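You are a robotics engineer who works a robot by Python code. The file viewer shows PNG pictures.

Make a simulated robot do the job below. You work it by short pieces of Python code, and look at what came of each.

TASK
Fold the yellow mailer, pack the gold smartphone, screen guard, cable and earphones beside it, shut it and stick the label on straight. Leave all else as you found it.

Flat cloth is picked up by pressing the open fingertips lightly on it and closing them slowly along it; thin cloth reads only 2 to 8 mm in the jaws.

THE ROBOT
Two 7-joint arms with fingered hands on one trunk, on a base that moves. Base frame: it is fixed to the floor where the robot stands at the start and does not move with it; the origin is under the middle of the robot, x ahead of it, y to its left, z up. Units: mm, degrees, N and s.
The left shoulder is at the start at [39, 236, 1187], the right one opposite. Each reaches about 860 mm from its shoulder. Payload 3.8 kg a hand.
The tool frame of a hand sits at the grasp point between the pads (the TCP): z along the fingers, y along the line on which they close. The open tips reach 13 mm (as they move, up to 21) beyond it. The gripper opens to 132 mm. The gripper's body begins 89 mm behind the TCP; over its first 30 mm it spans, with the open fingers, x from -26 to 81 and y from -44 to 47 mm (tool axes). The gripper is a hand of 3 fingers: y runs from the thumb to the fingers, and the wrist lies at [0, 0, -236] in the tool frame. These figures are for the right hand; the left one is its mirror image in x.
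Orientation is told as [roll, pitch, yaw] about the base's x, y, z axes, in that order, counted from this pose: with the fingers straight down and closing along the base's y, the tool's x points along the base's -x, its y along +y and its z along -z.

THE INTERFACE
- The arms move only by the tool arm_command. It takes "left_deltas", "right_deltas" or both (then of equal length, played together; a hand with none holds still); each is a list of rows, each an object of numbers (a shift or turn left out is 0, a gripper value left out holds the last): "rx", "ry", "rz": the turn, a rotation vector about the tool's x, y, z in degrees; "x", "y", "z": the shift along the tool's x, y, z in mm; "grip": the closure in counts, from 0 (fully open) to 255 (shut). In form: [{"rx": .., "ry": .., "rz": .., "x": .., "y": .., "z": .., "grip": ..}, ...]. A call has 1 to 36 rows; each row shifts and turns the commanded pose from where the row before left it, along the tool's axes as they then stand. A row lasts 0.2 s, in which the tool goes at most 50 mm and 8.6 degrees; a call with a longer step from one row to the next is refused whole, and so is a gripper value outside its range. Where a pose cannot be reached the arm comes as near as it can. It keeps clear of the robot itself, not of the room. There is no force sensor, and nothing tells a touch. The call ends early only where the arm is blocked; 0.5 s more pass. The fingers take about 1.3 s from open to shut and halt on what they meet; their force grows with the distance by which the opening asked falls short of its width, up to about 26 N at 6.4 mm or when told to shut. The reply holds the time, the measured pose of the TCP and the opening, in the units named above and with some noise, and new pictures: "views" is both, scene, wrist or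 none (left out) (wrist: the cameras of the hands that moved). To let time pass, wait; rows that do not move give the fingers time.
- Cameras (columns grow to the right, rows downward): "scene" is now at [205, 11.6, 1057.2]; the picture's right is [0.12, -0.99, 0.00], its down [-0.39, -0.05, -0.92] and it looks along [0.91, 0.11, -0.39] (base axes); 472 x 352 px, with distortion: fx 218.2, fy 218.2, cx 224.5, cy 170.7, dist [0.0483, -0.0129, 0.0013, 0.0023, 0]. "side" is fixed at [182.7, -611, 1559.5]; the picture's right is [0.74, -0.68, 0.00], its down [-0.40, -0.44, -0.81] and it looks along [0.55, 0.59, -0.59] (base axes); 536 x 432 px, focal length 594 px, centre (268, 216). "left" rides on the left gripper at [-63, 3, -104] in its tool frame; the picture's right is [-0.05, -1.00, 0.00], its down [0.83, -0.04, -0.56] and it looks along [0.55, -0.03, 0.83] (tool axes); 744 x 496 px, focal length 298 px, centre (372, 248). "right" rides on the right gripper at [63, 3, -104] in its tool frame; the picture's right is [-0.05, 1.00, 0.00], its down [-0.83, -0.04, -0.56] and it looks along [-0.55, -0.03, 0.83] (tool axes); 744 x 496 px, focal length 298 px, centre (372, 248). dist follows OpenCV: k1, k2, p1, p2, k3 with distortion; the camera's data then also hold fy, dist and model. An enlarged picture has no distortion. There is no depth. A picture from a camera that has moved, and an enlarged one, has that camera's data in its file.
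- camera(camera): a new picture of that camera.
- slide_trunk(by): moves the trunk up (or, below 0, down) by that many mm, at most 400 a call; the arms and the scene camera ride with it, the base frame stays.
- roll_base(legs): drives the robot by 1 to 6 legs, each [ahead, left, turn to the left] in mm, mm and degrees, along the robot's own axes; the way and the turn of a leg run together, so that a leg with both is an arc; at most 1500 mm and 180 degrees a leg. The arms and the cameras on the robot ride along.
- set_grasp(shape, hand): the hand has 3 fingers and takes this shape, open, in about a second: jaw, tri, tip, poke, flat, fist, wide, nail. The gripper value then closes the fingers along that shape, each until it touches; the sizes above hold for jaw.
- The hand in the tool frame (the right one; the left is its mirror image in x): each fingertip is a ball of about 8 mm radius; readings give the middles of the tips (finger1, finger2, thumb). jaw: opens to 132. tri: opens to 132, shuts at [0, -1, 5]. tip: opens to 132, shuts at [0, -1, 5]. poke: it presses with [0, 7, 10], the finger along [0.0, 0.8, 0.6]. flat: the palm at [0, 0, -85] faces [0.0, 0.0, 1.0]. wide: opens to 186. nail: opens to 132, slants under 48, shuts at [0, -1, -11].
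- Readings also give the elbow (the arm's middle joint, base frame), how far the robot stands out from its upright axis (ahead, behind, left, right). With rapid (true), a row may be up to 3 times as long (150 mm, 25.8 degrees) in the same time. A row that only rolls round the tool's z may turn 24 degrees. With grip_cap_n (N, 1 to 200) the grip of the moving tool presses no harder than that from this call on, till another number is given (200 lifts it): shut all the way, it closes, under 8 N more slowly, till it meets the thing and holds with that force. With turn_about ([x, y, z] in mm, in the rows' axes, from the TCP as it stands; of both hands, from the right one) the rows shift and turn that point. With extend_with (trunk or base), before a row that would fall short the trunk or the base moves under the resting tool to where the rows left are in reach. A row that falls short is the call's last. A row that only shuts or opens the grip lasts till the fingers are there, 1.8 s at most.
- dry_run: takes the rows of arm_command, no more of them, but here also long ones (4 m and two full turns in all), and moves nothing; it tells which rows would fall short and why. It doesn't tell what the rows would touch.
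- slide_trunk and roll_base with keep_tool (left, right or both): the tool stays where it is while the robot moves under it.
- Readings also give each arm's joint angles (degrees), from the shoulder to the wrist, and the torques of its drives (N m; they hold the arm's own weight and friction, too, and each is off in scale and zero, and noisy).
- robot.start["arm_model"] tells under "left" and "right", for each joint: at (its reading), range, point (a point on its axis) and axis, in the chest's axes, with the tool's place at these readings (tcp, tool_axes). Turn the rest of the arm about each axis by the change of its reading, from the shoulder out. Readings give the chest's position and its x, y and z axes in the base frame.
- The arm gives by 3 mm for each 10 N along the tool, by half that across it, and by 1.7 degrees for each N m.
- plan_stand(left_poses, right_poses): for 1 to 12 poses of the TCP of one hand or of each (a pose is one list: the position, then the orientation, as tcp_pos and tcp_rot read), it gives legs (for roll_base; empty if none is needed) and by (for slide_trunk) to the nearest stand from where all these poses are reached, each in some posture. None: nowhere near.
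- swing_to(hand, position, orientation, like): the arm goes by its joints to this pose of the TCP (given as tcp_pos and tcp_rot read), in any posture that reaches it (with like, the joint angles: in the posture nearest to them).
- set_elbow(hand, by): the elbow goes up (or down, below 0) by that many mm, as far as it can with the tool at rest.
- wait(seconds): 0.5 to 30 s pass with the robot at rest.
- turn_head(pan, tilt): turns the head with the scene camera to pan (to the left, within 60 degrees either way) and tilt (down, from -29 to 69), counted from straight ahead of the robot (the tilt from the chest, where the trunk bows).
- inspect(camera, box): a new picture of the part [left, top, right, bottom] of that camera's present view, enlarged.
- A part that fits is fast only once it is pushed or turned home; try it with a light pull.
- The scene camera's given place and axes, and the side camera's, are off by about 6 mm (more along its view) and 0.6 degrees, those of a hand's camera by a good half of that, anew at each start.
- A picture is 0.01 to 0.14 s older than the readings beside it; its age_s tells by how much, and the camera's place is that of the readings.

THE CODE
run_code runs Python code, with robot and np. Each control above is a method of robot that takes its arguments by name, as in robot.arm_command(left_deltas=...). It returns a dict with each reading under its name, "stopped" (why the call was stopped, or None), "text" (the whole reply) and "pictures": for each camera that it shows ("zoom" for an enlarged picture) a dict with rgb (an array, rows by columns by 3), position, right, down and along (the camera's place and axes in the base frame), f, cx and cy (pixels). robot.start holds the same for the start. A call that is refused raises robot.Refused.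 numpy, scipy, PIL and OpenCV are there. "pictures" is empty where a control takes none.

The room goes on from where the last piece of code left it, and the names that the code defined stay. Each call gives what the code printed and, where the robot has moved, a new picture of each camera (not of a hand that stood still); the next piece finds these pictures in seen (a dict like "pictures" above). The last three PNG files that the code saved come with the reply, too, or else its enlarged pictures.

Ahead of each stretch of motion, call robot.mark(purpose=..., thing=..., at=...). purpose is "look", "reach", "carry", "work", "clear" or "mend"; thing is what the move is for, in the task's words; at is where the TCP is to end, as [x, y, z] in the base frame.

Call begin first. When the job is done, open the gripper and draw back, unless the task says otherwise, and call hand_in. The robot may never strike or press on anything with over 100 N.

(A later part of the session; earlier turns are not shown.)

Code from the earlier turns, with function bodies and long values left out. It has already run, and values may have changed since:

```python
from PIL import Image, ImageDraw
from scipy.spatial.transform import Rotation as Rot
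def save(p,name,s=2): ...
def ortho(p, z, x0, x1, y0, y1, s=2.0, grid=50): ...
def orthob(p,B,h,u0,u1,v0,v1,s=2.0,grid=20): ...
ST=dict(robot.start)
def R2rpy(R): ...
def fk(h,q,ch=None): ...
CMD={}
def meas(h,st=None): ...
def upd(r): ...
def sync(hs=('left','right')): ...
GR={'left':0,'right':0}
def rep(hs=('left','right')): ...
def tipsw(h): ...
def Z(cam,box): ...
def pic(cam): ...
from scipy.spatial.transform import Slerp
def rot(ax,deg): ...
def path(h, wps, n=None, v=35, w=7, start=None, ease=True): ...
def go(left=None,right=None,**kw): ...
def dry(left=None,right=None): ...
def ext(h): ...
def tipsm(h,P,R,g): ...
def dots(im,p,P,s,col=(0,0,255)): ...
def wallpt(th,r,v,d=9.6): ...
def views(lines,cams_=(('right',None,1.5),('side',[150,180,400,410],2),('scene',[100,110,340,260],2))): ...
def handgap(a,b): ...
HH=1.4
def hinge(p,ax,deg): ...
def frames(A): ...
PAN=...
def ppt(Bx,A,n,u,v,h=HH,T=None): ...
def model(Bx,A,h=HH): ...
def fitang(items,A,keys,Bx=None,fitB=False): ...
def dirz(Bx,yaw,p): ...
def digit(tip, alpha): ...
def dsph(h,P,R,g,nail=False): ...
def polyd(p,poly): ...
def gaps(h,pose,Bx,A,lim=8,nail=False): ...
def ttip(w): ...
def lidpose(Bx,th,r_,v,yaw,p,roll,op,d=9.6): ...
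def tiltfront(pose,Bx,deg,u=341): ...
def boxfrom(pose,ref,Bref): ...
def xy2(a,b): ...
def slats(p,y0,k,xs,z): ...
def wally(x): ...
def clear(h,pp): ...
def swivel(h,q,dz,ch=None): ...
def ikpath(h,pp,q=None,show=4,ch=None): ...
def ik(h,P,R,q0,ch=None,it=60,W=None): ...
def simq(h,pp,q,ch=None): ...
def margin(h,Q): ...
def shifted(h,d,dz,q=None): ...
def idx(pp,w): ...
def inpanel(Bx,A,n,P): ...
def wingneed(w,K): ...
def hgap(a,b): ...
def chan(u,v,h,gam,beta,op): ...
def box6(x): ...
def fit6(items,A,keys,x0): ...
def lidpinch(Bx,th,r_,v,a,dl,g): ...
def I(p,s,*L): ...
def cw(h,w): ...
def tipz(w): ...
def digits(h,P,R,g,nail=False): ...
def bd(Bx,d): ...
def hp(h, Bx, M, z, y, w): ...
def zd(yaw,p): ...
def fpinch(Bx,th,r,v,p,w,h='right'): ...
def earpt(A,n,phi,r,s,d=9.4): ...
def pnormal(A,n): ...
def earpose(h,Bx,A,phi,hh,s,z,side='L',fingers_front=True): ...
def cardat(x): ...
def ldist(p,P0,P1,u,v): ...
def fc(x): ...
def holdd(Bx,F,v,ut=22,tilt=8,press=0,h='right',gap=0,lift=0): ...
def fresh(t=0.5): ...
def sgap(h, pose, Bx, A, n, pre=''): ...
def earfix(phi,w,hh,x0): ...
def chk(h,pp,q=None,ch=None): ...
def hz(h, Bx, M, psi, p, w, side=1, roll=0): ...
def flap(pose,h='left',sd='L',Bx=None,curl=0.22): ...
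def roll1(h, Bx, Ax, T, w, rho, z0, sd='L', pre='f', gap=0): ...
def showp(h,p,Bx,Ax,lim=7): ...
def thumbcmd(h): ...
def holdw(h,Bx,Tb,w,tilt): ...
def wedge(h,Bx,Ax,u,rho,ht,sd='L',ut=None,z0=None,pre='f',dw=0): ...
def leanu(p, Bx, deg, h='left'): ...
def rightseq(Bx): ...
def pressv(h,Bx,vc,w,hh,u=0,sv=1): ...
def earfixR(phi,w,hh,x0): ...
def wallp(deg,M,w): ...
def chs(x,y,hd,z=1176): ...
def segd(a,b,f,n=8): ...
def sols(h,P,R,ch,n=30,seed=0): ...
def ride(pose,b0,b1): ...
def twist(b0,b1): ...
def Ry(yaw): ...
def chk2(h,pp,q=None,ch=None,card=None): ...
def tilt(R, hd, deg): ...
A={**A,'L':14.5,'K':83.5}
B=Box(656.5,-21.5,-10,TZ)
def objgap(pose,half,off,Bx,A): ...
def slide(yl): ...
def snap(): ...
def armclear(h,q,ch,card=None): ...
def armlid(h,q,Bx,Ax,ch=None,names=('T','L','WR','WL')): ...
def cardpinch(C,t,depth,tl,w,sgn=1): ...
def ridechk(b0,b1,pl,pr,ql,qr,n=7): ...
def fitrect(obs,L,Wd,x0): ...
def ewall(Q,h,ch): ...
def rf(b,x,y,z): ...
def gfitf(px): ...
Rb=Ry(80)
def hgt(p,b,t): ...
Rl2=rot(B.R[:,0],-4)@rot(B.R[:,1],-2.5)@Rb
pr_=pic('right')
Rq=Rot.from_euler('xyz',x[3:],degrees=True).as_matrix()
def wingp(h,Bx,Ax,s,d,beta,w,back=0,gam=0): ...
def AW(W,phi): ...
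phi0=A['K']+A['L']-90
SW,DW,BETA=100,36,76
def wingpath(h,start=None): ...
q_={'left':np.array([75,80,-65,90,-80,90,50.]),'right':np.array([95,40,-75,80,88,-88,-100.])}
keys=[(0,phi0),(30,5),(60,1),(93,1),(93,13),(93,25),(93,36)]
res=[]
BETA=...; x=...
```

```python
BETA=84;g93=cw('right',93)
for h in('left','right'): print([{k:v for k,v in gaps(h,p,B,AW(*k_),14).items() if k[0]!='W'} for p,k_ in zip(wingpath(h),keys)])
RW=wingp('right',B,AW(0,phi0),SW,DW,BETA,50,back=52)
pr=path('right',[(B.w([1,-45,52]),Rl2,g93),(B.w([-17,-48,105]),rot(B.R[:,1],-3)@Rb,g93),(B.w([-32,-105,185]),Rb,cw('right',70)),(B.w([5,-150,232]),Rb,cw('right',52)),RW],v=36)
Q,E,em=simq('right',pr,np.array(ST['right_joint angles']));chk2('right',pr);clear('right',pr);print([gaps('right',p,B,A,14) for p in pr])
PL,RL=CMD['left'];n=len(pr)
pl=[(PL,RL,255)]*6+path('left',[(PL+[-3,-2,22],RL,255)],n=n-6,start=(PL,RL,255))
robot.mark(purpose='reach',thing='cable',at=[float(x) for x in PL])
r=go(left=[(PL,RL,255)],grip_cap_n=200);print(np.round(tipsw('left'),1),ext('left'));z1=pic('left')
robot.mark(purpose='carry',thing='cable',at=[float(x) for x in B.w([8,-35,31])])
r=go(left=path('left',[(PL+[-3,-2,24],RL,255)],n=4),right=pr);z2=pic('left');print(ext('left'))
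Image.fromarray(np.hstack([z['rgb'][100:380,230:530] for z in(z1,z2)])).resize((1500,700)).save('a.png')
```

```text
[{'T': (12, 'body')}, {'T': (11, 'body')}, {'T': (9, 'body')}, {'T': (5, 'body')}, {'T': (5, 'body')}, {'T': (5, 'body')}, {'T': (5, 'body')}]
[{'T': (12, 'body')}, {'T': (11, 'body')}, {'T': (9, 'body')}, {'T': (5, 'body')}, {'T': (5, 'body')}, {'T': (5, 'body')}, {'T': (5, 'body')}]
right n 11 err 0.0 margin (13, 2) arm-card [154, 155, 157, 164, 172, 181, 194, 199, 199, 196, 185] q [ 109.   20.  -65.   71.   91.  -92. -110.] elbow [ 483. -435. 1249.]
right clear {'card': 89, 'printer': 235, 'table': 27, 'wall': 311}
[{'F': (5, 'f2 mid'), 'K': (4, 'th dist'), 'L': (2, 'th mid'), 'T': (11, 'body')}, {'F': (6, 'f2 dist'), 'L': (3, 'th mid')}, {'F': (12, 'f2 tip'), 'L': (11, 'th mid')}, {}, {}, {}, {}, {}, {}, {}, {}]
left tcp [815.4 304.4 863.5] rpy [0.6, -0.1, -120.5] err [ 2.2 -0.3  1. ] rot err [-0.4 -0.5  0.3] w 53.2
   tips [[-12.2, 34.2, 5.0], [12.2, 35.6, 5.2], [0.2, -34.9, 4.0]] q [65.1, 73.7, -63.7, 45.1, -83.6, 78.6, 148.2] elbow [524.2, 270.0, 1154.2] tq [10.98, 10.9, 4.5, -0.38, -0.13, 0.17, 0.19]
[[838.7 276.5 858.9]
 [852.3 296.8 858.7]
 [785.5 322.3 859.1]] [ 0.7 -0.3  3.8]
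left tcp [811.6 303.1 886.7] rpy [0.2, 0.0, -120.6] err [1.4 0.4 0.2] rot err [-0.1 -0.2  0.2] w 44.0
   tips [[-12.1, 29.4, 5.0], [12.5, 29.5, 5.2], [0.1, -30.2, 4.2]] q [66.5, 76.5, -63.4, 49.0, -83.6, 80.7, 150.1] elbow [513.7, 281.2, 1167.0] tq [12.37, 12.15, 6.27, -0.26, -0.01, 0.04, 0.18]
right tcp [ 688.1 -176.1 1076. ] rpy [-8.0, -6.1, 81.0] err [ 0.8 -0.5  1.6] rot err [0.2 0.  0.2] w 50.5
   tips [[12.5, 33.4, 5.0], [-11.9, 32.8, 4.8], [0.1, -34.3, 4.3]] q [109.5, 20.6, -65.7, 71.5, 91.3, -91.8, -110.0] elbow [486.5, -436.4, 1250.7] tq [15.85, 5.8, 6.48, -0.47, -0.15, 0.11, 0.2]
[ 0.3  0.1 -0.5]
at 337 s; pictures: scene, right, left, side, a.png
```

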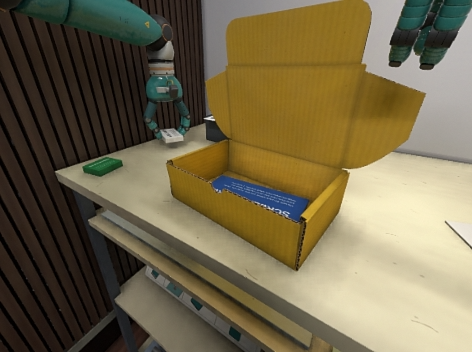

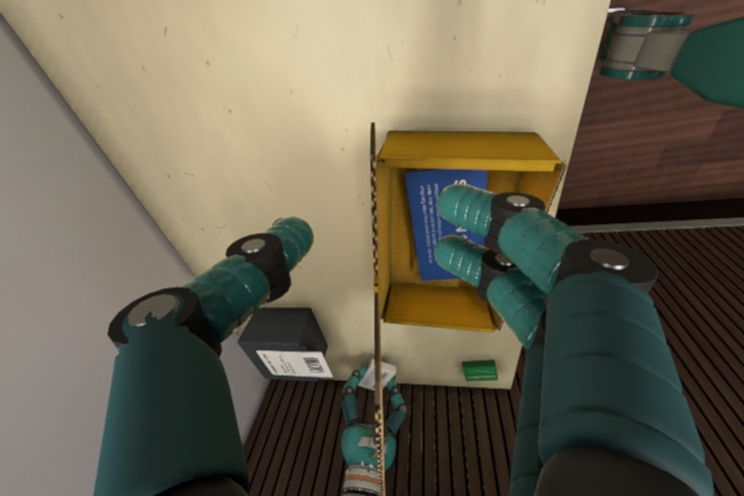

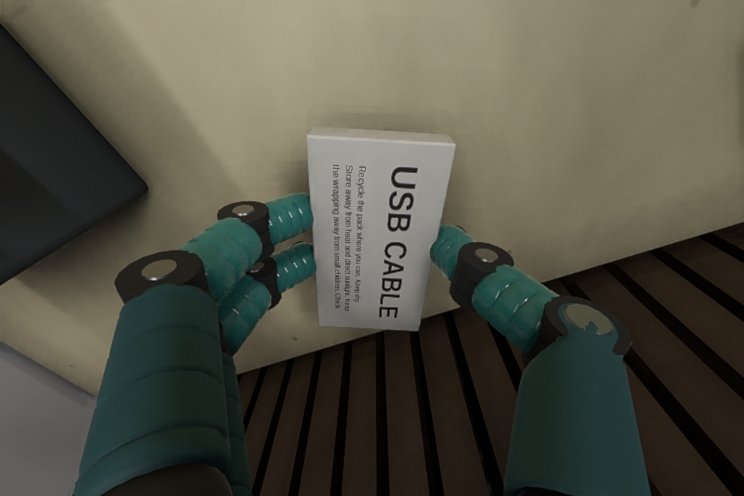

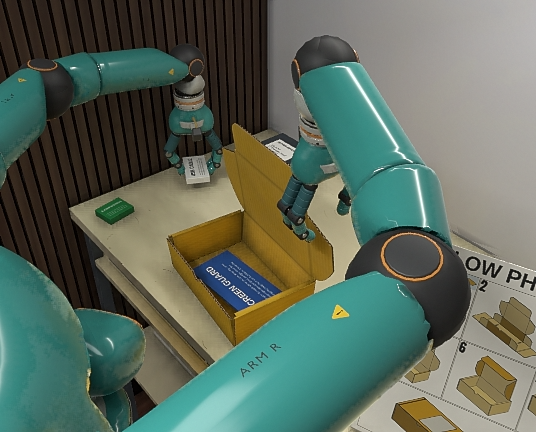

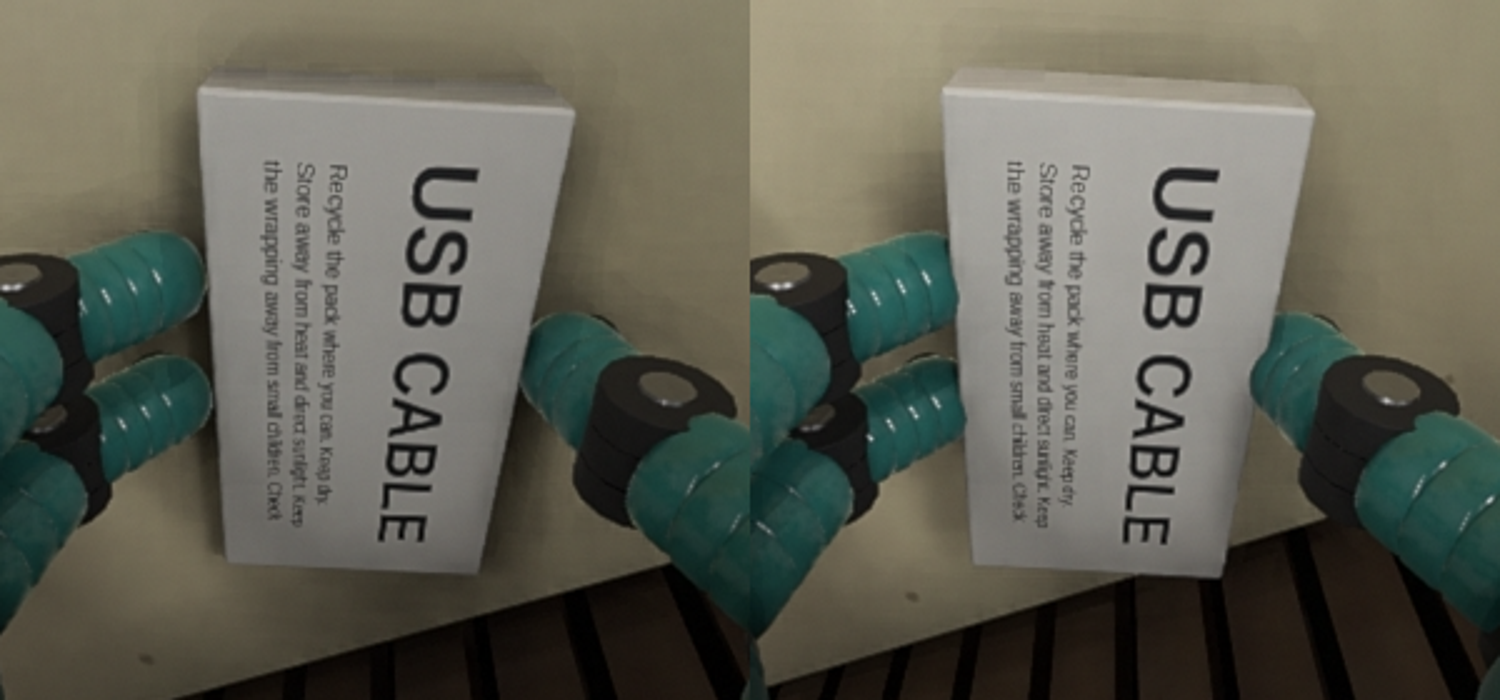

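```python
def seat(h,px,L_,W_,box=None):
    p=pic(h) if box is None else box;P_,R_=meas(h);yw=R2rpy(R_)[2]
    ab=((1,1),(1,-1),(-1,-1),(-1,1))
    x,res=fitrect([(p,*uv,a) for uv,a in zip(px,ab)],L_,W_,np.r_[P_,0,0,yw]);Rq=Rot.from_euler('xyz',x[3:],degrees=True).as_matrix()
    print(x,res,'centre in tool',np.round(R_.T@(x[:3]-P_),1),'tips below top',np.round([-(Rq.T@(t-x[:3]))[2] for t in tipsw(h)],1))
seat('left',[(307.5,135),(455.5,144),(419,331),(319.5,325.5)],88.5,48.3)
save(Z('scene',[140,110,200,155]),'a.png',2);save(Z('side',[165,140,235,195]),'b.png',2)
```

```text
[ 813.8  302.7  886.7   -1.2    1.  -120.4] [ 0.   0.1  0.1 -0.1 -0.2  0.1  0.1 -0. ] centre in tool [0.8 2.1 0. ] tips below top [4.1 4.7 5. ]
at 337 s; pictures: a.png, b.png
```

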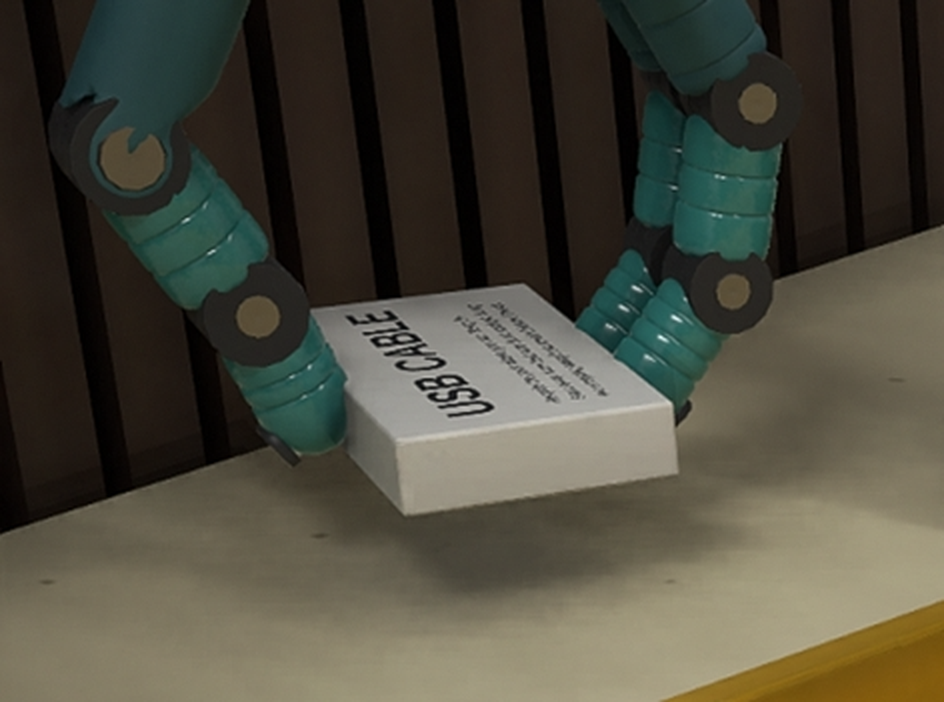

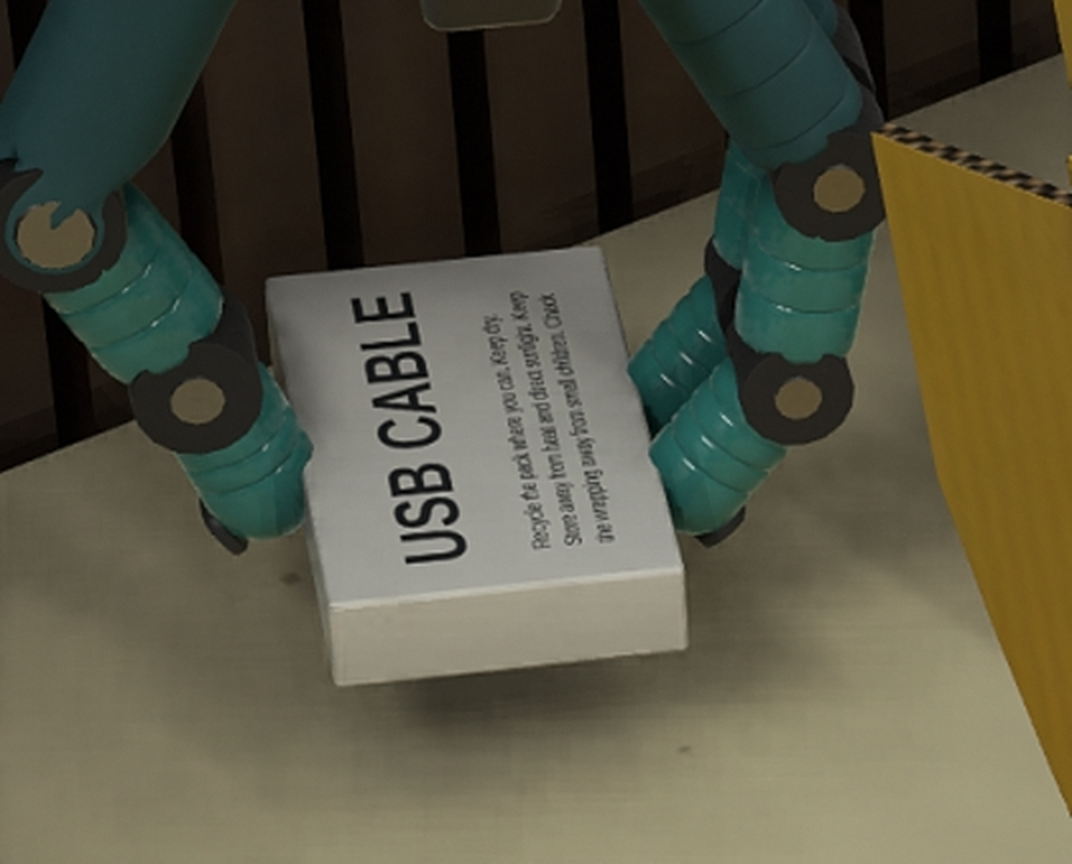

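```python
g46=cw('left',46);s=(*CMD['left'],g46);Rb=Ry(170)
W=[(np.array([740,268,905.]),Ry(222)),(np.array([668,185,950.]),Ry(195)),(B.w([-14,70,108]),Ry(176)),(B.w([-4,-25,92]),Rb),(B.w([4,-35,55]),Rb),(B.w([4,-35,31]),Rb)]
pl=path('left',W,v=26,start=s);Q,E,em=simq('left',pl,np.array(ST['left_joint angles']))
print(len(pl),em,margin('left',Q),[ewall([a],'left',None) for a in Q],np.round(Q[-1]));clear('left',pl)
og=[objgap(p,(44,24,6.5),(0,2,6.5),B,A) for p in pl];print(og);print([gaps('left',p,B,A,16) for p in pl if gaps('left',p,B,A,16)],[armlid('left',a,B,A) for a in Q[-8:]])
hg=min(hgap(a,(*CMD['right'],GR['right'])) for a in pl);print(hg)
```

```text
22 0.03212720272959603 (15, 7) [44, 39, 35, 34, 28, 24, 21, 20, 20, 23, 27, 34, 43, 54, 67, 84, 101, 114, 122, 129, 130, 131] [ 71.  64. -64. 112. -98.  86. 156.]
left clear {'card': 192, 'printer': 19, 'table': 18, 'wall': 52}
[('WL', 151), ('WL', 140), ('WL', 129), ('WL', 121), ('WL', 114), ('SL', 105), ('SL', 87), ('SL', 68), ('SL', 51), ('SL', 33), ('S1L', 20), ('S1L', 21), ('S1L', 22), ('S1L', 23), ('F', 30), ('F', 31), ('F', 30), ('F', 30), ('F', 30), ('K', 28), ('K', 25), ('base', 15)]
[{'T': (14, 'body')}, {'T': (12, 'body')}, {'T': (11, 'body')}, {'L': (13, 'body'), 'T': (9, 'body')}, {'L': (9, 'body'), 'T': (5, 'body')}, {'L': (9, 'body'), 'T': (0, 'body')}, {'base': (16, 'f1 tip'), 'L': (11, 'body'), 'T': (-3, 'body'), 'EKR': (16, 'f2 mid'), 'SR': (15, 'f1 mid'), 'S1R': (10, 'f1 mid'), 'S2R': (10, 'f1 mid')}] [29, 26, 22, 19, 16, 11, 10, 7]
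38
at 337 s; pictures: none, as the robot has not moved
```

```python
Rl=rot(B.R[:,1],-4)@Rb
W=[(np.array([740,268,905.]),Ry(222)),(np.array([668,185,952.]),Ry(195)),(B.w([-16,70,108]),Ry(176)),(B.w([-6,-22,92]),rot(B.R[:,1],-2)@Rb),(B.w([2,-33,55]),Rl),(B.w([3,-33,32.5]),Rl)]
pl=path('left',W,v=26,start=s);print([gaps('left',p,B,A,12) for p in pl if gaps('left',p,B,A,12)])
r=go(left=[(p[0],p[1],255) for p in pl]);print(np.round([B.b(t) for t in tipsw('left')],1),ext('left'))
```

```text
[{'S2R': (12, 'f1 mid')}]
left tcp [656.  -54.6 883.1] rpy [0.2, 3.9, 169.9] err [ 2.3 -0.1  0.6] rot err [-0.2  0.1 -0.1] w 43.9
   tips [[-12.1, 29.4, 5.0], [12.5, 29.5, 5.2], [0.1, -30.2, 4.2]] q [70.7, 66.2, -64.0, 115.6, -101.8, 83.9, 158.4] elbow [551.3, 231.6, 1144.4] tq [11.58, 7.42, 7.13, 0.81, -0.17, -0.03, 0.13]
[[ -6.5 -62.1  27.4]
 [ 18.  -62.2  28.9]
 [  5.7  -2.5  28.8]] [-0.8 -0.8  1.6]
at 342 s; pictures: scene, left, side
```

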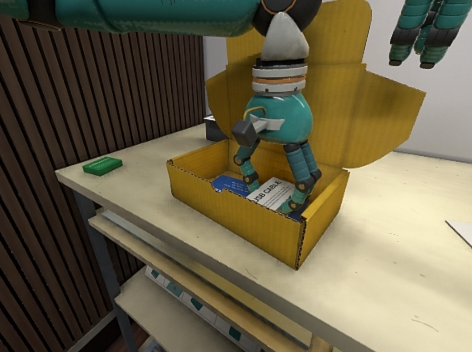

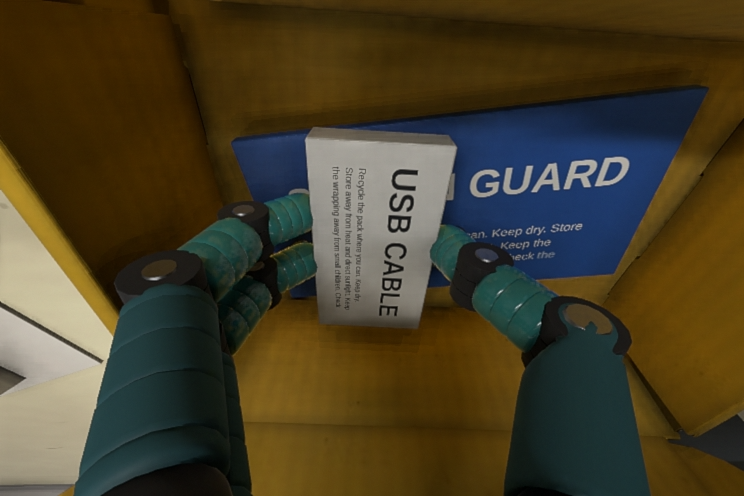

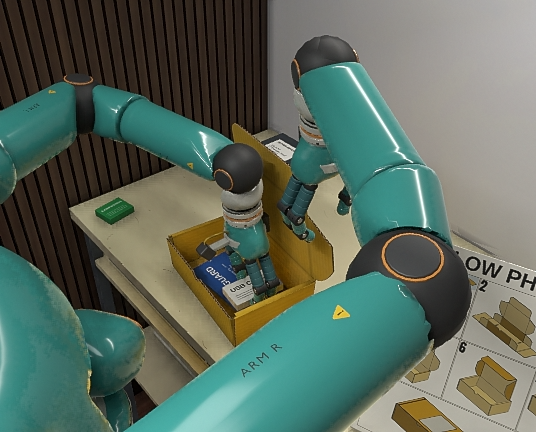

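```python
EP=np.array([616,319,863.]);Re=Ry(187.6);PL,RL=CMD['left'];g64=cw('left',64);o=(PL,RL,g64)
pl=path('left',[(B.w([-2,-28,75]),Rl,g64),(B.w([-16,30,108]),Ry(173),g64),(B.w([-35,150,108]),Ry(180),g64),(EP+[0,-15,70],Re,g64),(EP+[0,0,40],Re,g64),(EP,Re,g64)],v=38,start=o)
for dz in (0,40,80,-40,-80):
    Q,E,em=simq('left',pl,swivel('left',ST['left_joint angles'],dz));pts=fk('left',Q[-1])[2]
    print(dz,round(em,1),margin('left',Q),[ewall([a],'left',None) for a in Q[-8:]],np.round(Q[-1]),np.round(pts[2:6]).tolist())
clear('left',pl)
```

```text
0 0.0 (12, 7) [20, 16, 15, 16, 16, 10, 8, 7] [ 47. 112. -72. 103. -74.  53. 112.] [[297.0, 149.0, 1208.0], [374.0, 354.0, 1271.0], [460.0, 360.0, 1221.0], [616.0, 319.0, 1099.0]]
40 0.0 (11, 7) [23, 16, 13, 12, 12, 7, 6, 6] [ 64. 112. -89. 103. -75.  53. 113.] [[300.0, 148.0, 1210.0], [373.0, 354.0, 1270.0], [459.0, 361.0, 1220.0], [616.0, 319.0, 1099.0]]
80 0.0 (11, 7) [26, 17, 11, 9, 8, 5, 5, 6] [  82.  112. -107.  103.  -76.   54.  113.] [[301.0, 146.0, 1214.0], [372.0, 355.0, 1269.0], [458.0, 362.0, 1219.0], [616.0, 319.0, 1099.0]]
-40 0.0 (14, 7) [16, 14, 19, 24, 23, 15, 11, 8] [ 27. 112. -53. 102. -72.  53. 112.] [[294.0, 151.0, 1206.0], [375.0, 353.0, 1273.0], [461.0, 359.0, 1222.0], [616.0, 319.0, 1099.0]]
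-80 0.1 (9, 6) [10, 6, 41, 45, 37, 25, 17, 10] [  4. 113. -31. 101. -70.  52. 112.] [[289.0, 152.0, 1207.0], [377.0, 350.0, 1276.0], [462.0, 357.0, 1225.0], [616.0, 319.0, 1099.0]]
left clear {'card': 193, 'printer': 194, 'table': 0, 'wall': 20}
at 342 s; pictures: none, as the robot has not moved
```

```python
pl=[o]+path('left',[(B.w([-2,-28,75]),Rl,g64),(B.w([-16,30,108]),Ry(173),g64),(np.array([635,160,958.]),Ry(180),g64)],v=38,start=o)
Q,E,em=simq('left',pl,np.array(ST['left_joint angles']));print([ewall([a],'left',None) for a in Q],[gaps('left',p,B,A,10) for p in pl if gaps('left',p,B,A,10)])
b1=(120,-200,0);b0=ST['robot x, y, heading'];q=Q[-1];qr=np.array(ST['right_joint angles'])
for t in np.linspace(0,1,5):
    bb=np.array(b0)+(np.array(b1)-b0)*t;ch=chs(*bb);q,e,ea,el=ik('left',pl[-1][0],pl[-1][1],q,ch);qr,e2,_,_=ik('right',*CMD['right'],qr,ch);print(round(e),round(e2),ewall([q],'left',ch),np.round(q),np.round(qr),round(armclear('right',qr,ch)))
p2=path('left',[(EP+[0,-15,70],Re,g64),(EP,Re,g64)],start=pl[-1]);Q,E,em=simq('left',p2,q,ch);print(em,[ewall([a],'left',ch) for a in Q],np.round(Q[-1]))
robot.mark(purpose='clear',thing='cable',at=[635,160,958])
r=go(left=pl)
```

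```text
[122, 119, 111, 89, 66, 47, 32, 23, 18] [{'S2R': (9, 'f1 mid')}]
0 0 19 [ 60. 105. -57. 118. -80.  76. 135.] [ 109.   20.  -66.   71.   91.  -92. -110.] 186
0 0 27 [ 63.  96. -56. 111. -82.  82. 132.] [ 109.   22.  -66.   69.   91.  -92. -110.] 186
0 0 40 [ 67.  88. -56. 103. -85.  86. 129.] [ 108.   23.  -67.   66.   90.  -92. -111.] 186
0 0 58 [ 71.  79. -57.  94. -88.  90. 125.] [ 108.   25.  -67.   64.   90.  -92. -112.] 187
0 0 81 [ 75.  71. -58.  85. -90.  92. 120.] [ 107.   27.  -67.   61.   90.  -92. -112.] 187
0.00862245178267743 [71, 63, 56, 44, 38, 35, 34, 35] [ 62.  76. -59.  67. -89.  79. 102.]
left tcp [636.1 160.3 958.3] rpy [0.1, 0.2, 179.9] err [1.1 0.3 0.3] rot err [-0.1 -0.2 -0.1] w 64.1
   tips [[-12.5, 41.2, 4.6], [12.0, 39.8, 4.6], [0.4, -41.4, 3.4]] q [59.0, 104.5, -55.1, 117.7, -79.7, 76.6, 134.7] elbow [408.7, 344.5, 1255.8] tq [7.2, 10.89, 7.53, -0.64, -0.02, -0.02, 0.21]
at 346 s; pictures: scene, left, side
```

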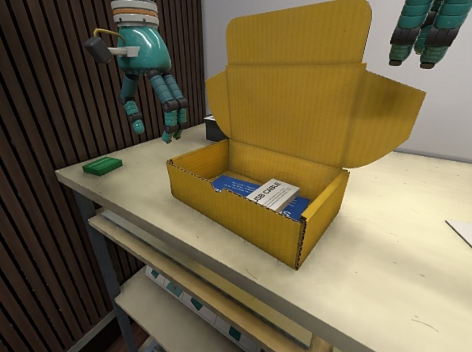

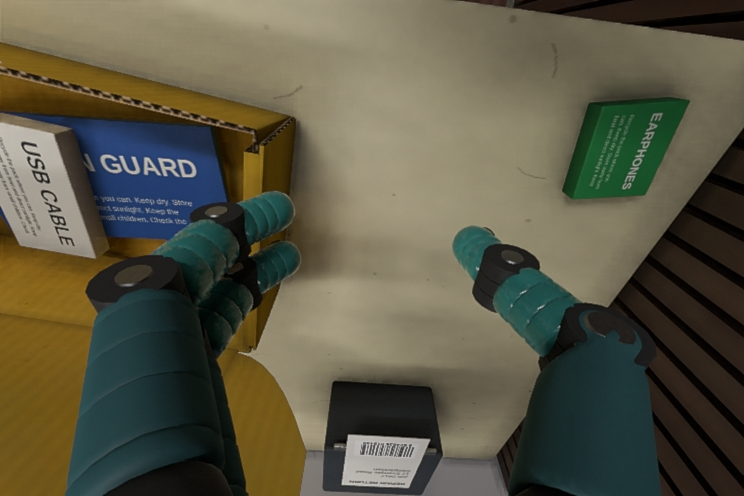

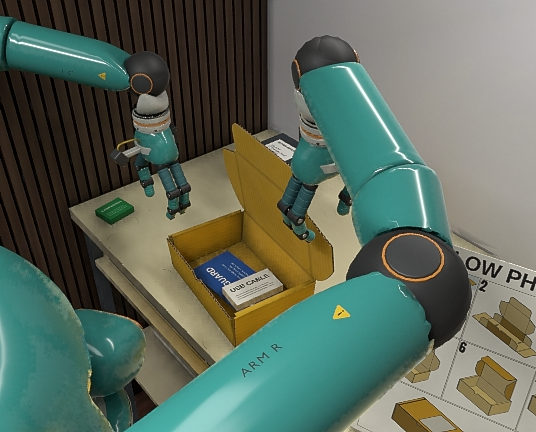

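```python
robot.mark(purpose='reach',thing='earphones',at=[616,319,863])
r=upd(robot.roll_base(legs=[twist(ST['robot x, y, heading'],b1)],keep_tool='both'));rep();sync();print(ST['robot x, y, heading'],ST['chest position'])
pl_=pic('left');Image.fromarray(ortho(pl_,864,540,700,240,400,5,20)).save('a.png')
p2=path('left',[(EP+[3,-30,70],Re,g64),(EP+[0,0,38],Re,g64)],v=35);Q,E,em=simq('left',p2,np.array(ST['left_joint angles']));print(em,[ewall([a],'left',None) for a in Q])
if not r['stopped'] and ewall(Q,'left',None)>25:
    r=go(left=p2);pl_=pic('left');Image.fromarray(ortho(pl_,864,540,700,240,400,5,20)).save('b.png')
```

```text
left tcp [635.4 160.6 958.8] rpy [-0.2, -0.1, -179.8] err [0.4 0.6 0.8] rot err [0.2 0.1 0.2] w 64.1
   tips [[-12.5, 41.2, 4.6], [12.0, 39.8, 4.6], [0.4, -41.4, 3.4]] q [76.4, 70.5, -59.0, 84.1, -90.2, 92.1, 120.2] elbow [363.0, 283.2, 1183.7] tq [14.2, 8.96, 7.95, 0.64, -0.01, 0.01, 0.2]
right tcp [ 685.7 -173.1 1074.4] rpy [-8.0, -5.9, 80.9] err [-1.6  2.5 -0. ] rot err [-0.   0.   0.1] w 50.9
   tips [[12.5, 33.4, 5.0], [-11.9, 32.8, 4.8], [0.1, -34.3, 4.3]] q [106.9, 26.5, -66.0, 61.1, 88.9, -93.0, -112.8] elbow [473.6, -426.7, 1245.8] tq [17.6, 4.79, 5.9, -0.84, -0.1, 0.06, 0.13]
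[117.0, -199.6, 0.4] [108.2, -198.6, 1175.4]
0.008388143082345444 [74, 65, 59, 47, 38, 33]
left tcp [614.8 319.4 899.9] rpy [0.1, 0.0, -172.4] err [-1.2  0.4 -1.1] rot err [-0.1 -0.  -0. ] w 64.1
   tips [[-12.5, 41.2, 4.6], [12.0, 39.8, 4.6], [0.4, -41.4, 3.4]] q [65.3, 77.9, -58.3, 68.7, -88.3, 83.2, 102.7] elbow [317.3, 317.6, 1169.4] tq [12.0, 11.99, 7.29, 0.33, -0.11, -0.02, 0.22]
at 350 s; pictures: scene, left, side, a.png, b.png
```

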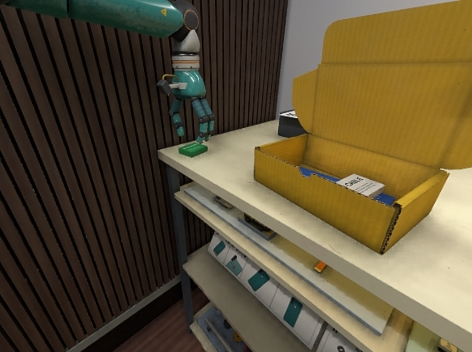

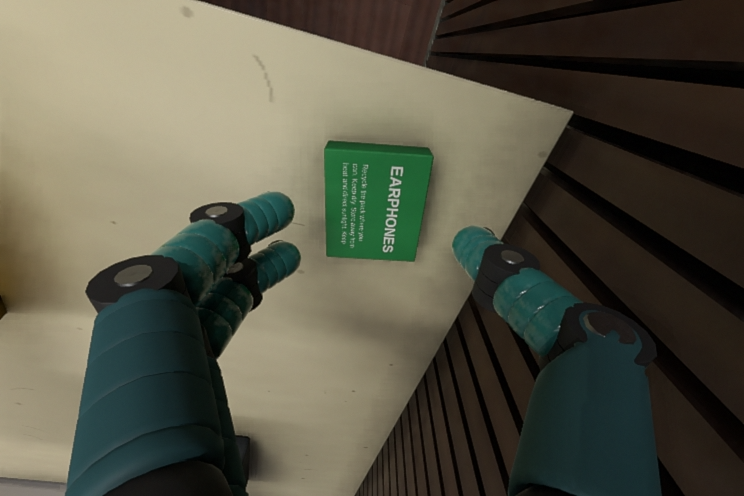

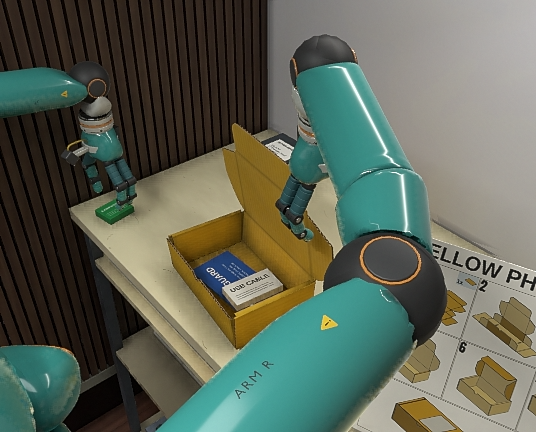

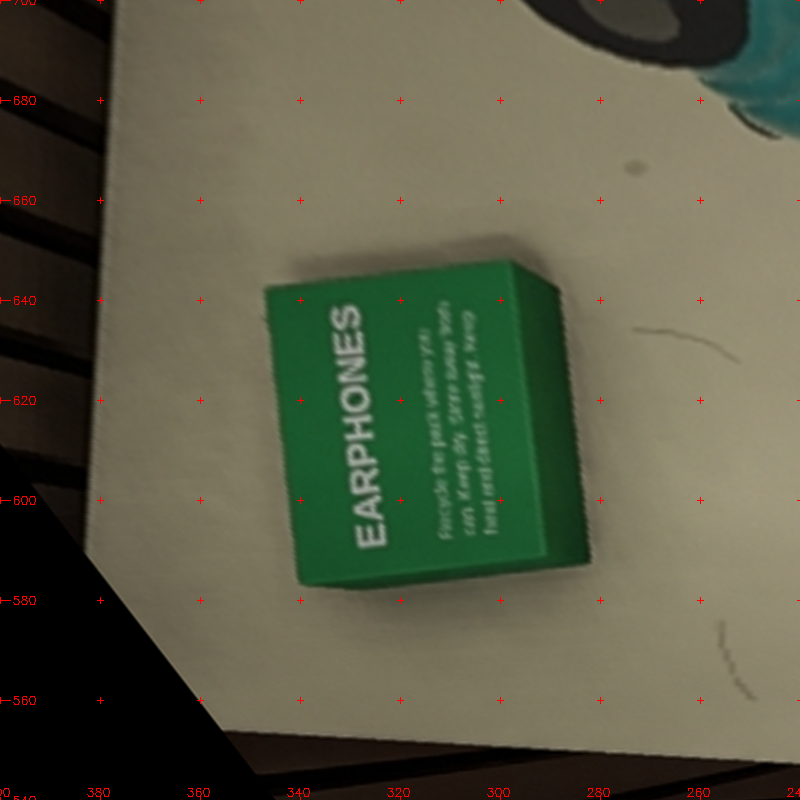

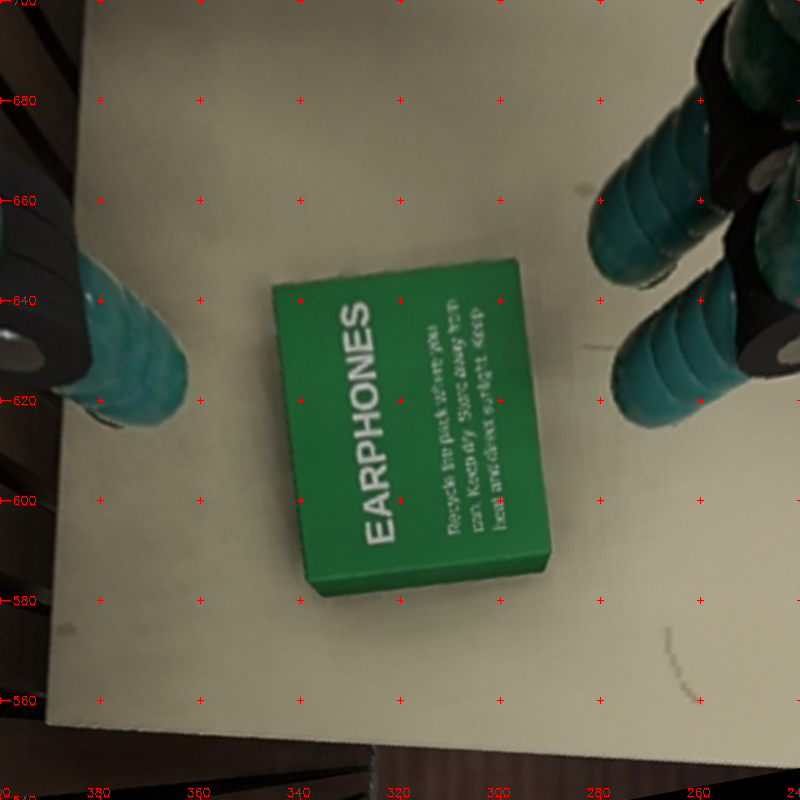

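```python
EP=np.array([617.2,317.3,864.3]);Re=Ry(186.4);g61=cw('left',62)
r=go(left=path('left',[(EP,Re,g61)],n=3)+[(EP,Re,255)]);print(np.round(tipsw('left'),1),ext('left'))
if ST['left_width']>47: r=go(left=[(EP,Re,255)]*2)
robot.mark(purpose='carry',thing='earphones',at=[float(x) for x in B.w([0,40,32])])
if ST['left_width']<48: r=go(left=path('left',[(EP+[0,-4,22],Re,255)],n=3))
```

```text
left tcp [617.3 317.1 864.7] rpy [0.2, 0.0, -173.6] err [ 0.1 -0.2  0.4] rot err [-0.2 -0.   0. ] w 46.3
   tips [[-11.4, 32.3, 4.7], [11.5, 32.0, 4.7], [-0.1, -31.7, 4.4]] q [62.7, 75.4, -59.0, 67.0, -89.2, 79.6, 101.1] elbow [321.8, 311.9, 1152.1] tq [11.75, 11.11, 6.17, -0.56, -0.35, 0.01, 0.16]
[[609.6 283.7 860.1]
 [632.3 286.6 860.1]
 [613.7 348.6 860.2]] [-0.2 -1.6  2.9]
left tcp [616.  314.8 885.2] rpy [0.1, 0.0, -173.6] err [-1.2  1.5 -1.1] rot err [-0.1 -0.   0. ] w 45.3
   tips [[-11.8, 30.3, 5.6], [12.1, 31.0, 4.9], [0.1, -29.1, 1.9]] q [64.2, 76.7, -58.6, 68.8, -89.0, 81.8, 102.3] elbow [316.9, 314.9, 1167.0] tq [12.77, 12.24, 7.59, 0.43, 0.06, 0.15, 0.13]
at 353 s; pictures: scene, left, side
```

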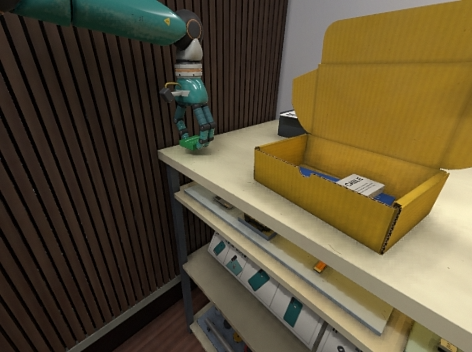

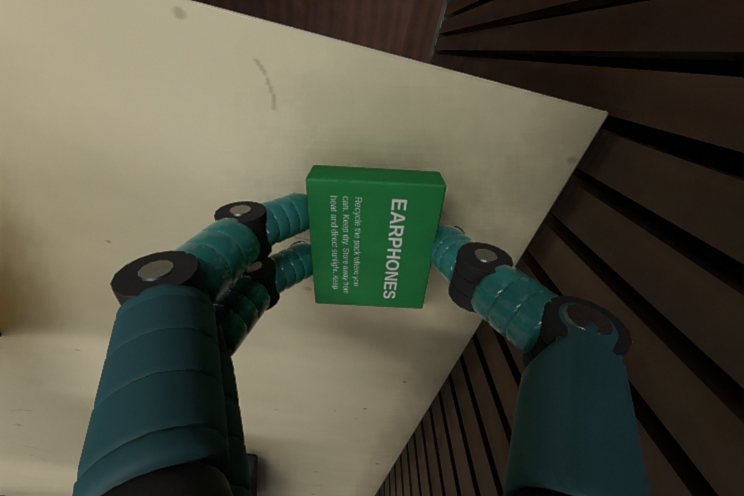

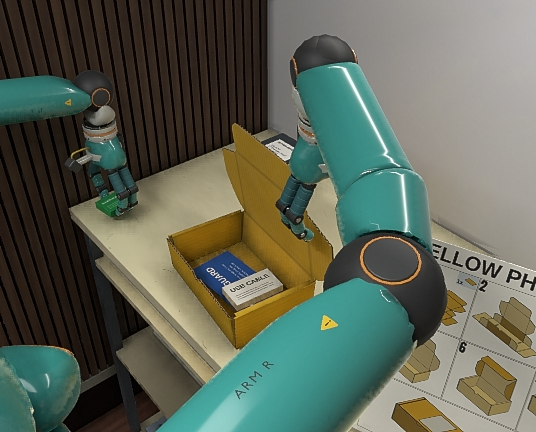

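```python
import inspect as _ins
print(A); print(PAN)
rep()
```

```text
{'F': np.float64(84.34642785381322), 'K': 83.5, 'L': 14.5, 'EFL': 90, 'EKL': 90, 'SL': 89.5, 'S1L': 95, 'S2L': 85, 'EFR': 90, 'EKR': 90, 'SR': 89.5, 'S1R': 95, 'S2R': 85}
{'base': [(-71, -116), (-71, 116), (71, 116), (71, -116)], 'F': [(-71, 113), (-140, 113), (-140, 11), (-130, 0), (-140, -11), (-140, -113), (-71, -113)], 'K': [(71, 113), (139.8, 113), (139.8, -113), (71, -113)], 'L': [(139.8, 104.5), (278.5, 104.5), (278.5, -104.5), (139.8, -104.5)], 'T': [(278.5, 100), (322, 100), (336, 93), (341, 80), (341, -80), (336, -93), (322, -100), (278.5, -100)], 'EKL': [(74.5, 113), (74.5, 176), (78, 180), (122, 180), (135, 155), (137.5, 113)], 'EFL': [(-74.5, 113), (-74.5, 176), (-78, 180), (-122, 180), (-135, 155), (-137.5, 113)], 'SL': [(-72, 116), (-72, 185.7), (72, 185.7), (72, 116)], 'S1L': [(-68.5, 185.7), (-68.5, 192), (68.5, 192), (68.5, 185.7)], 'S2L': [(-68.5, 192), (-65.5, 259.3), (65.5, 259.3), (68.5, 192)], 'WL': [(141, 104.5), (145, 120), (153, 133), (175, 152), (201, 165), (251, 165), (272, 104.5)], 'EKR': [(74.5, -113), (74.5, -176), (78, -180), (122, -180), (135, -155), (137.5, -113)], 'EFR': [(-74.5, -113), (-74.5, -176), (-78, -180), (-122, -180), (-135, -155), (-137.5, -113)], 'SR': [(-72, -116), (-72, -185.7), (72, -185.7), (72, -116)], 'S1R': [(-68.5, -185.7), (-68.5, -192), (68.5, -192), (68.5, -185.7)], 'S2R': [(-68.5, -192), (-65.5, -259.3), (65.5, -259.3), (68.5, -192)], 'WR': [(141, -104.5), (145, -120), (153, -133), (175, -152), (201, -165), (251, -165), (272, -104.5)]}
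left tcp [616.  314.8 885.2] rpy [0.1, 0.0, -173.6] err [-1.2  1.5 -1.1] rot err [-0.1 -0.   0. ] w 45.3
   tips [[-11.8, 30.3, 5.6], [12.1, 31.0, 4.9], [0.1, -29.1, 1.9]] q [64.2, 76.7, -58.6, 68.8, -89.0, 81.8, 102.3] elbow [316.9, 314.9, 1167.0] tq [12.77, 12.24, 7.59, 0.43, 0.06, 0.15, 0.13]
right tcp [ 685.9 -173.1 1074.5] rpy [-8.0, -5.9, 80.9] err [0.2 0.  0.1] rot err [0. 0. 0.] w 50.9
   tips [[12.5, 33.4, 5.0], [-11.9, 32.8, 4.8], [0.1, -34.3, 4.3]] q [107.0, 26.5, -66.0, 61.1, 88.9, -93.0, -112.8] elbow [473.6, -426.7, 1245.8] tq [16.95, 4.67, 5.91, -0.55, -0.09, 0.04, 0.14]
at 353 s; pictures: none, as the robot has not moved
```

```python
p=pic('side'); save(p['rgb'],'side.png') if False else None
```

```text
at 353 s; pictures: none, as the robot has not moved
```

```python
sync(('left',))
P0,R0=CMD['left']
Rl=rot(B.R[:,1],-4)@Ry(170)
print(B.b(P0))
Rm=Slerp([0,1],Rot.from_matrix([R0,Rl]))
wps=[(B.w([-75,285,85]),Rm(0.3).as_matrix(),255),(B.w([-35,170,110]),Rm(0.75).as_matrix(),255),(B.w([-8,62,104]),Rl,255),(B.w([-3,42,70]),Rl,255),(B.w([-2,41,42]),Rl,255)]
pp=path('left',wps,v=28,w=5)
print(len(pp))
chk2('left',pp)
for p_ in pp:
    print(np.round(B.b(p_[0])),gaps('left',(p_[0],p_[1],cw('left',47)),B,A,14),objgap(p_,(30,25,7),(0,0,8),B,A),hgap((p_[0],p_[1],cw('left',47)),(*CMD['right'],GR['right'])))
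Q,E,em=simq('left',pp,np.array(ST['left_joint angles']))
print(ewall(Q,'left',None),[armlid('left',q,B,A) for q in Q])
dry(left=pp)
views(model(B,A),(('left',None,1.3),('side',[150,100,450,400],2),('scene',None,2)))
```

```text
[-98.28259615 324.15809614  35.2       ]
16
left n 16 err 0.0 margin (24, 6) arm-card [199, 199, 199, 199, 199, 199, 199, 199, 199, 199, 199, 199, 199, 199, 199, 199] q [  77.   53.  -63.   84. -100.   85.  126.] elbow [ 418.  215. 1139.]
[-92. 316.  50.] {} ('SL', 172) 397
[-86. 305.  67.] {} ('SL', 160) 384
[-78. 292.  81.] {} ('SL', 146) 369
[-71. 275.  89.] {} ('SL', 129) 351
[-62. 254.  97.] {} ('SL', 108) 329
[-54. 229. 103.] {} ('SL', 85) 302
[-45. 203. 108.] {} ('SL', 60) 274
[-37. 176. 110.] {} ('SL', 38) 246
[-29. 149. 110.] {} ('S1L', 22) 219
[-22. 120. 109.] {} ('S1L', 20) 190
[-16.  93. 108.] {} ('S1L', 18) 164
[-10.  71. 105.] {} ('S1L', 22) 142
[-6. 55. 99.] {} ('S2L', 31) 125
[-4. 44. 78.] {} ('S2L', 40) 114
[-3. 41. 59.] {} ('base', 39) 114
[-2. 41. 42.] {'SL': (14, 'th mid'), 'S1L': (9, 'th mid'), 'S2L': (9, 'th mid')} ('base', 22) 117
38 [187, 180, 172, 162, 149, 137, 116, 94, 73, 55, 44, 38, 33, 30, 30, 30]
every row is in reach
left fingertips at the last pose, as now bent (base frame): [[646.0, -9.0, 886.0], [669.0, -14.0, 888.0], [668.0, 48.0, 889.0]]
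at 353 s; pictures: scene, side, a.png, b.png, c.png
```

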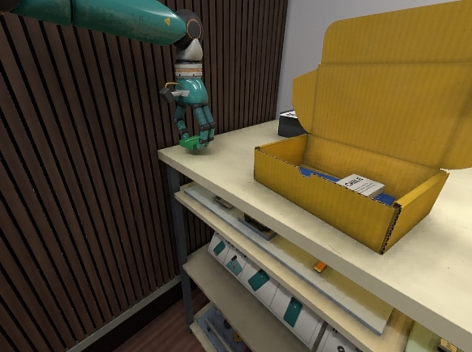

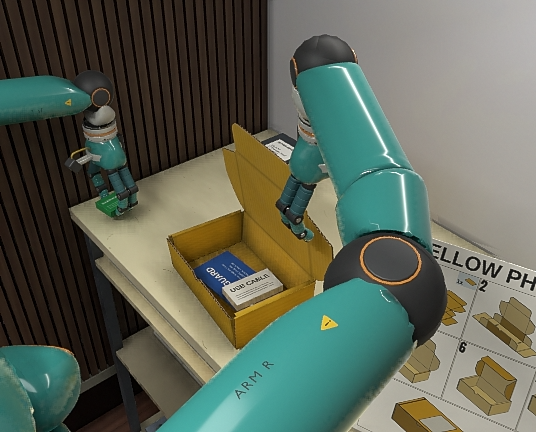

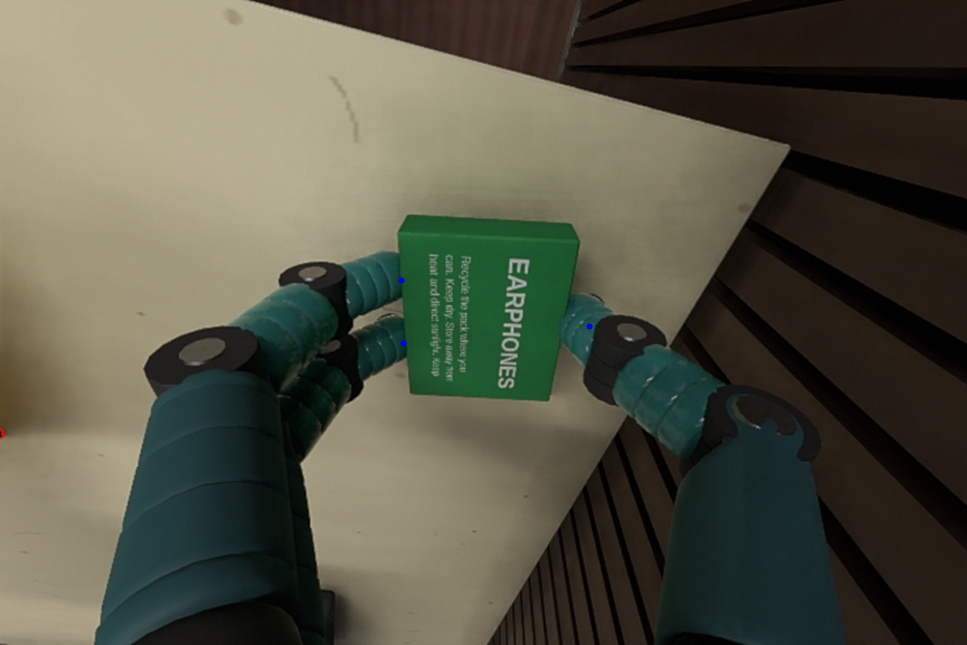

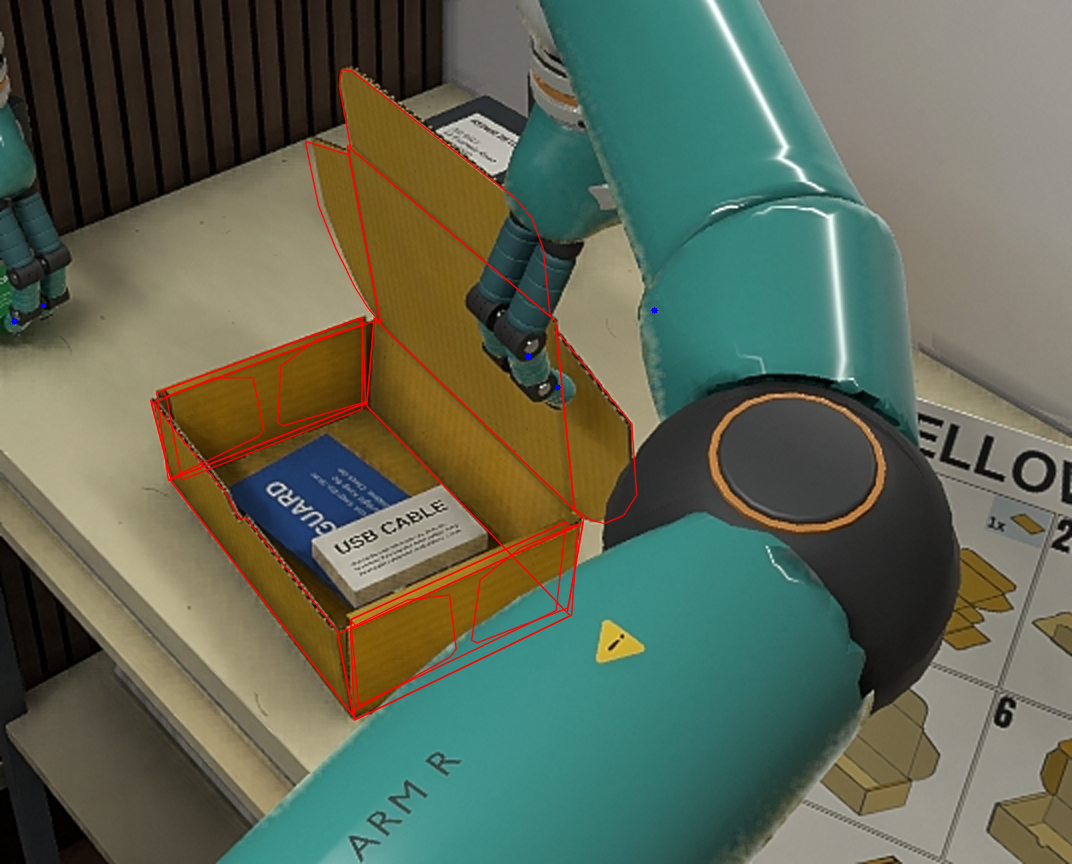

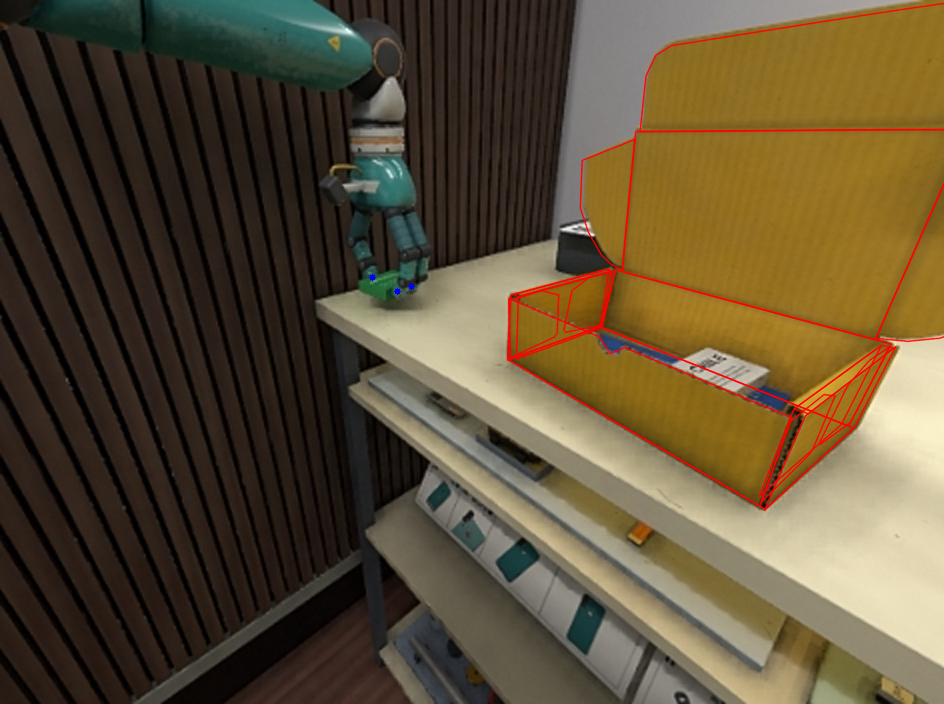

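```python
wps=[(B.w([-75,285,85]),Rm(0.3).as_matrix(),255),(B.w([-35,170,110]),Rm(0.75).as_matrix(),255),(B.w([-8,62,104]),Rl,255),(B.w([-3,41,70]),Rl,255),(B.w([-2,39,33]),Rl,255)]
pp=path('left',wps,v=26,w=5)
robot.mark(purpose='carry',thing='earphones',at=[float(a) for a in pp[-1][0]])
r=go(left=pp)
print(B.b(meas('left')[0]))
views([],(('left',None,1.3),('side',[200,170,360,350],2)))
```

```text
left tcp [662.3  16.5 882.7] rpy [0.1, 3.8, 170.4] err [ 1.  -0.8 -0.3] rot err [-0.1  0.2  0.4] w 45.3
   tips [[-11.8, 30.3, 5.6], [12.1, 31.0, 4.9], [0.1, -29.1, 1.9]] q [76.7, 52.3, -63.9, 83.7, -100.3, 84.5, 126.4] elbow [416.1, 212.7, 1138.1] tq [15.61, 7.23, 8.04, 1.54, -0.11, -0.12, 0.23]
[-0.88674578 38.42985404 32.7       ]
at 357 s; pictures: scene, left, side, a.png, b.png
```

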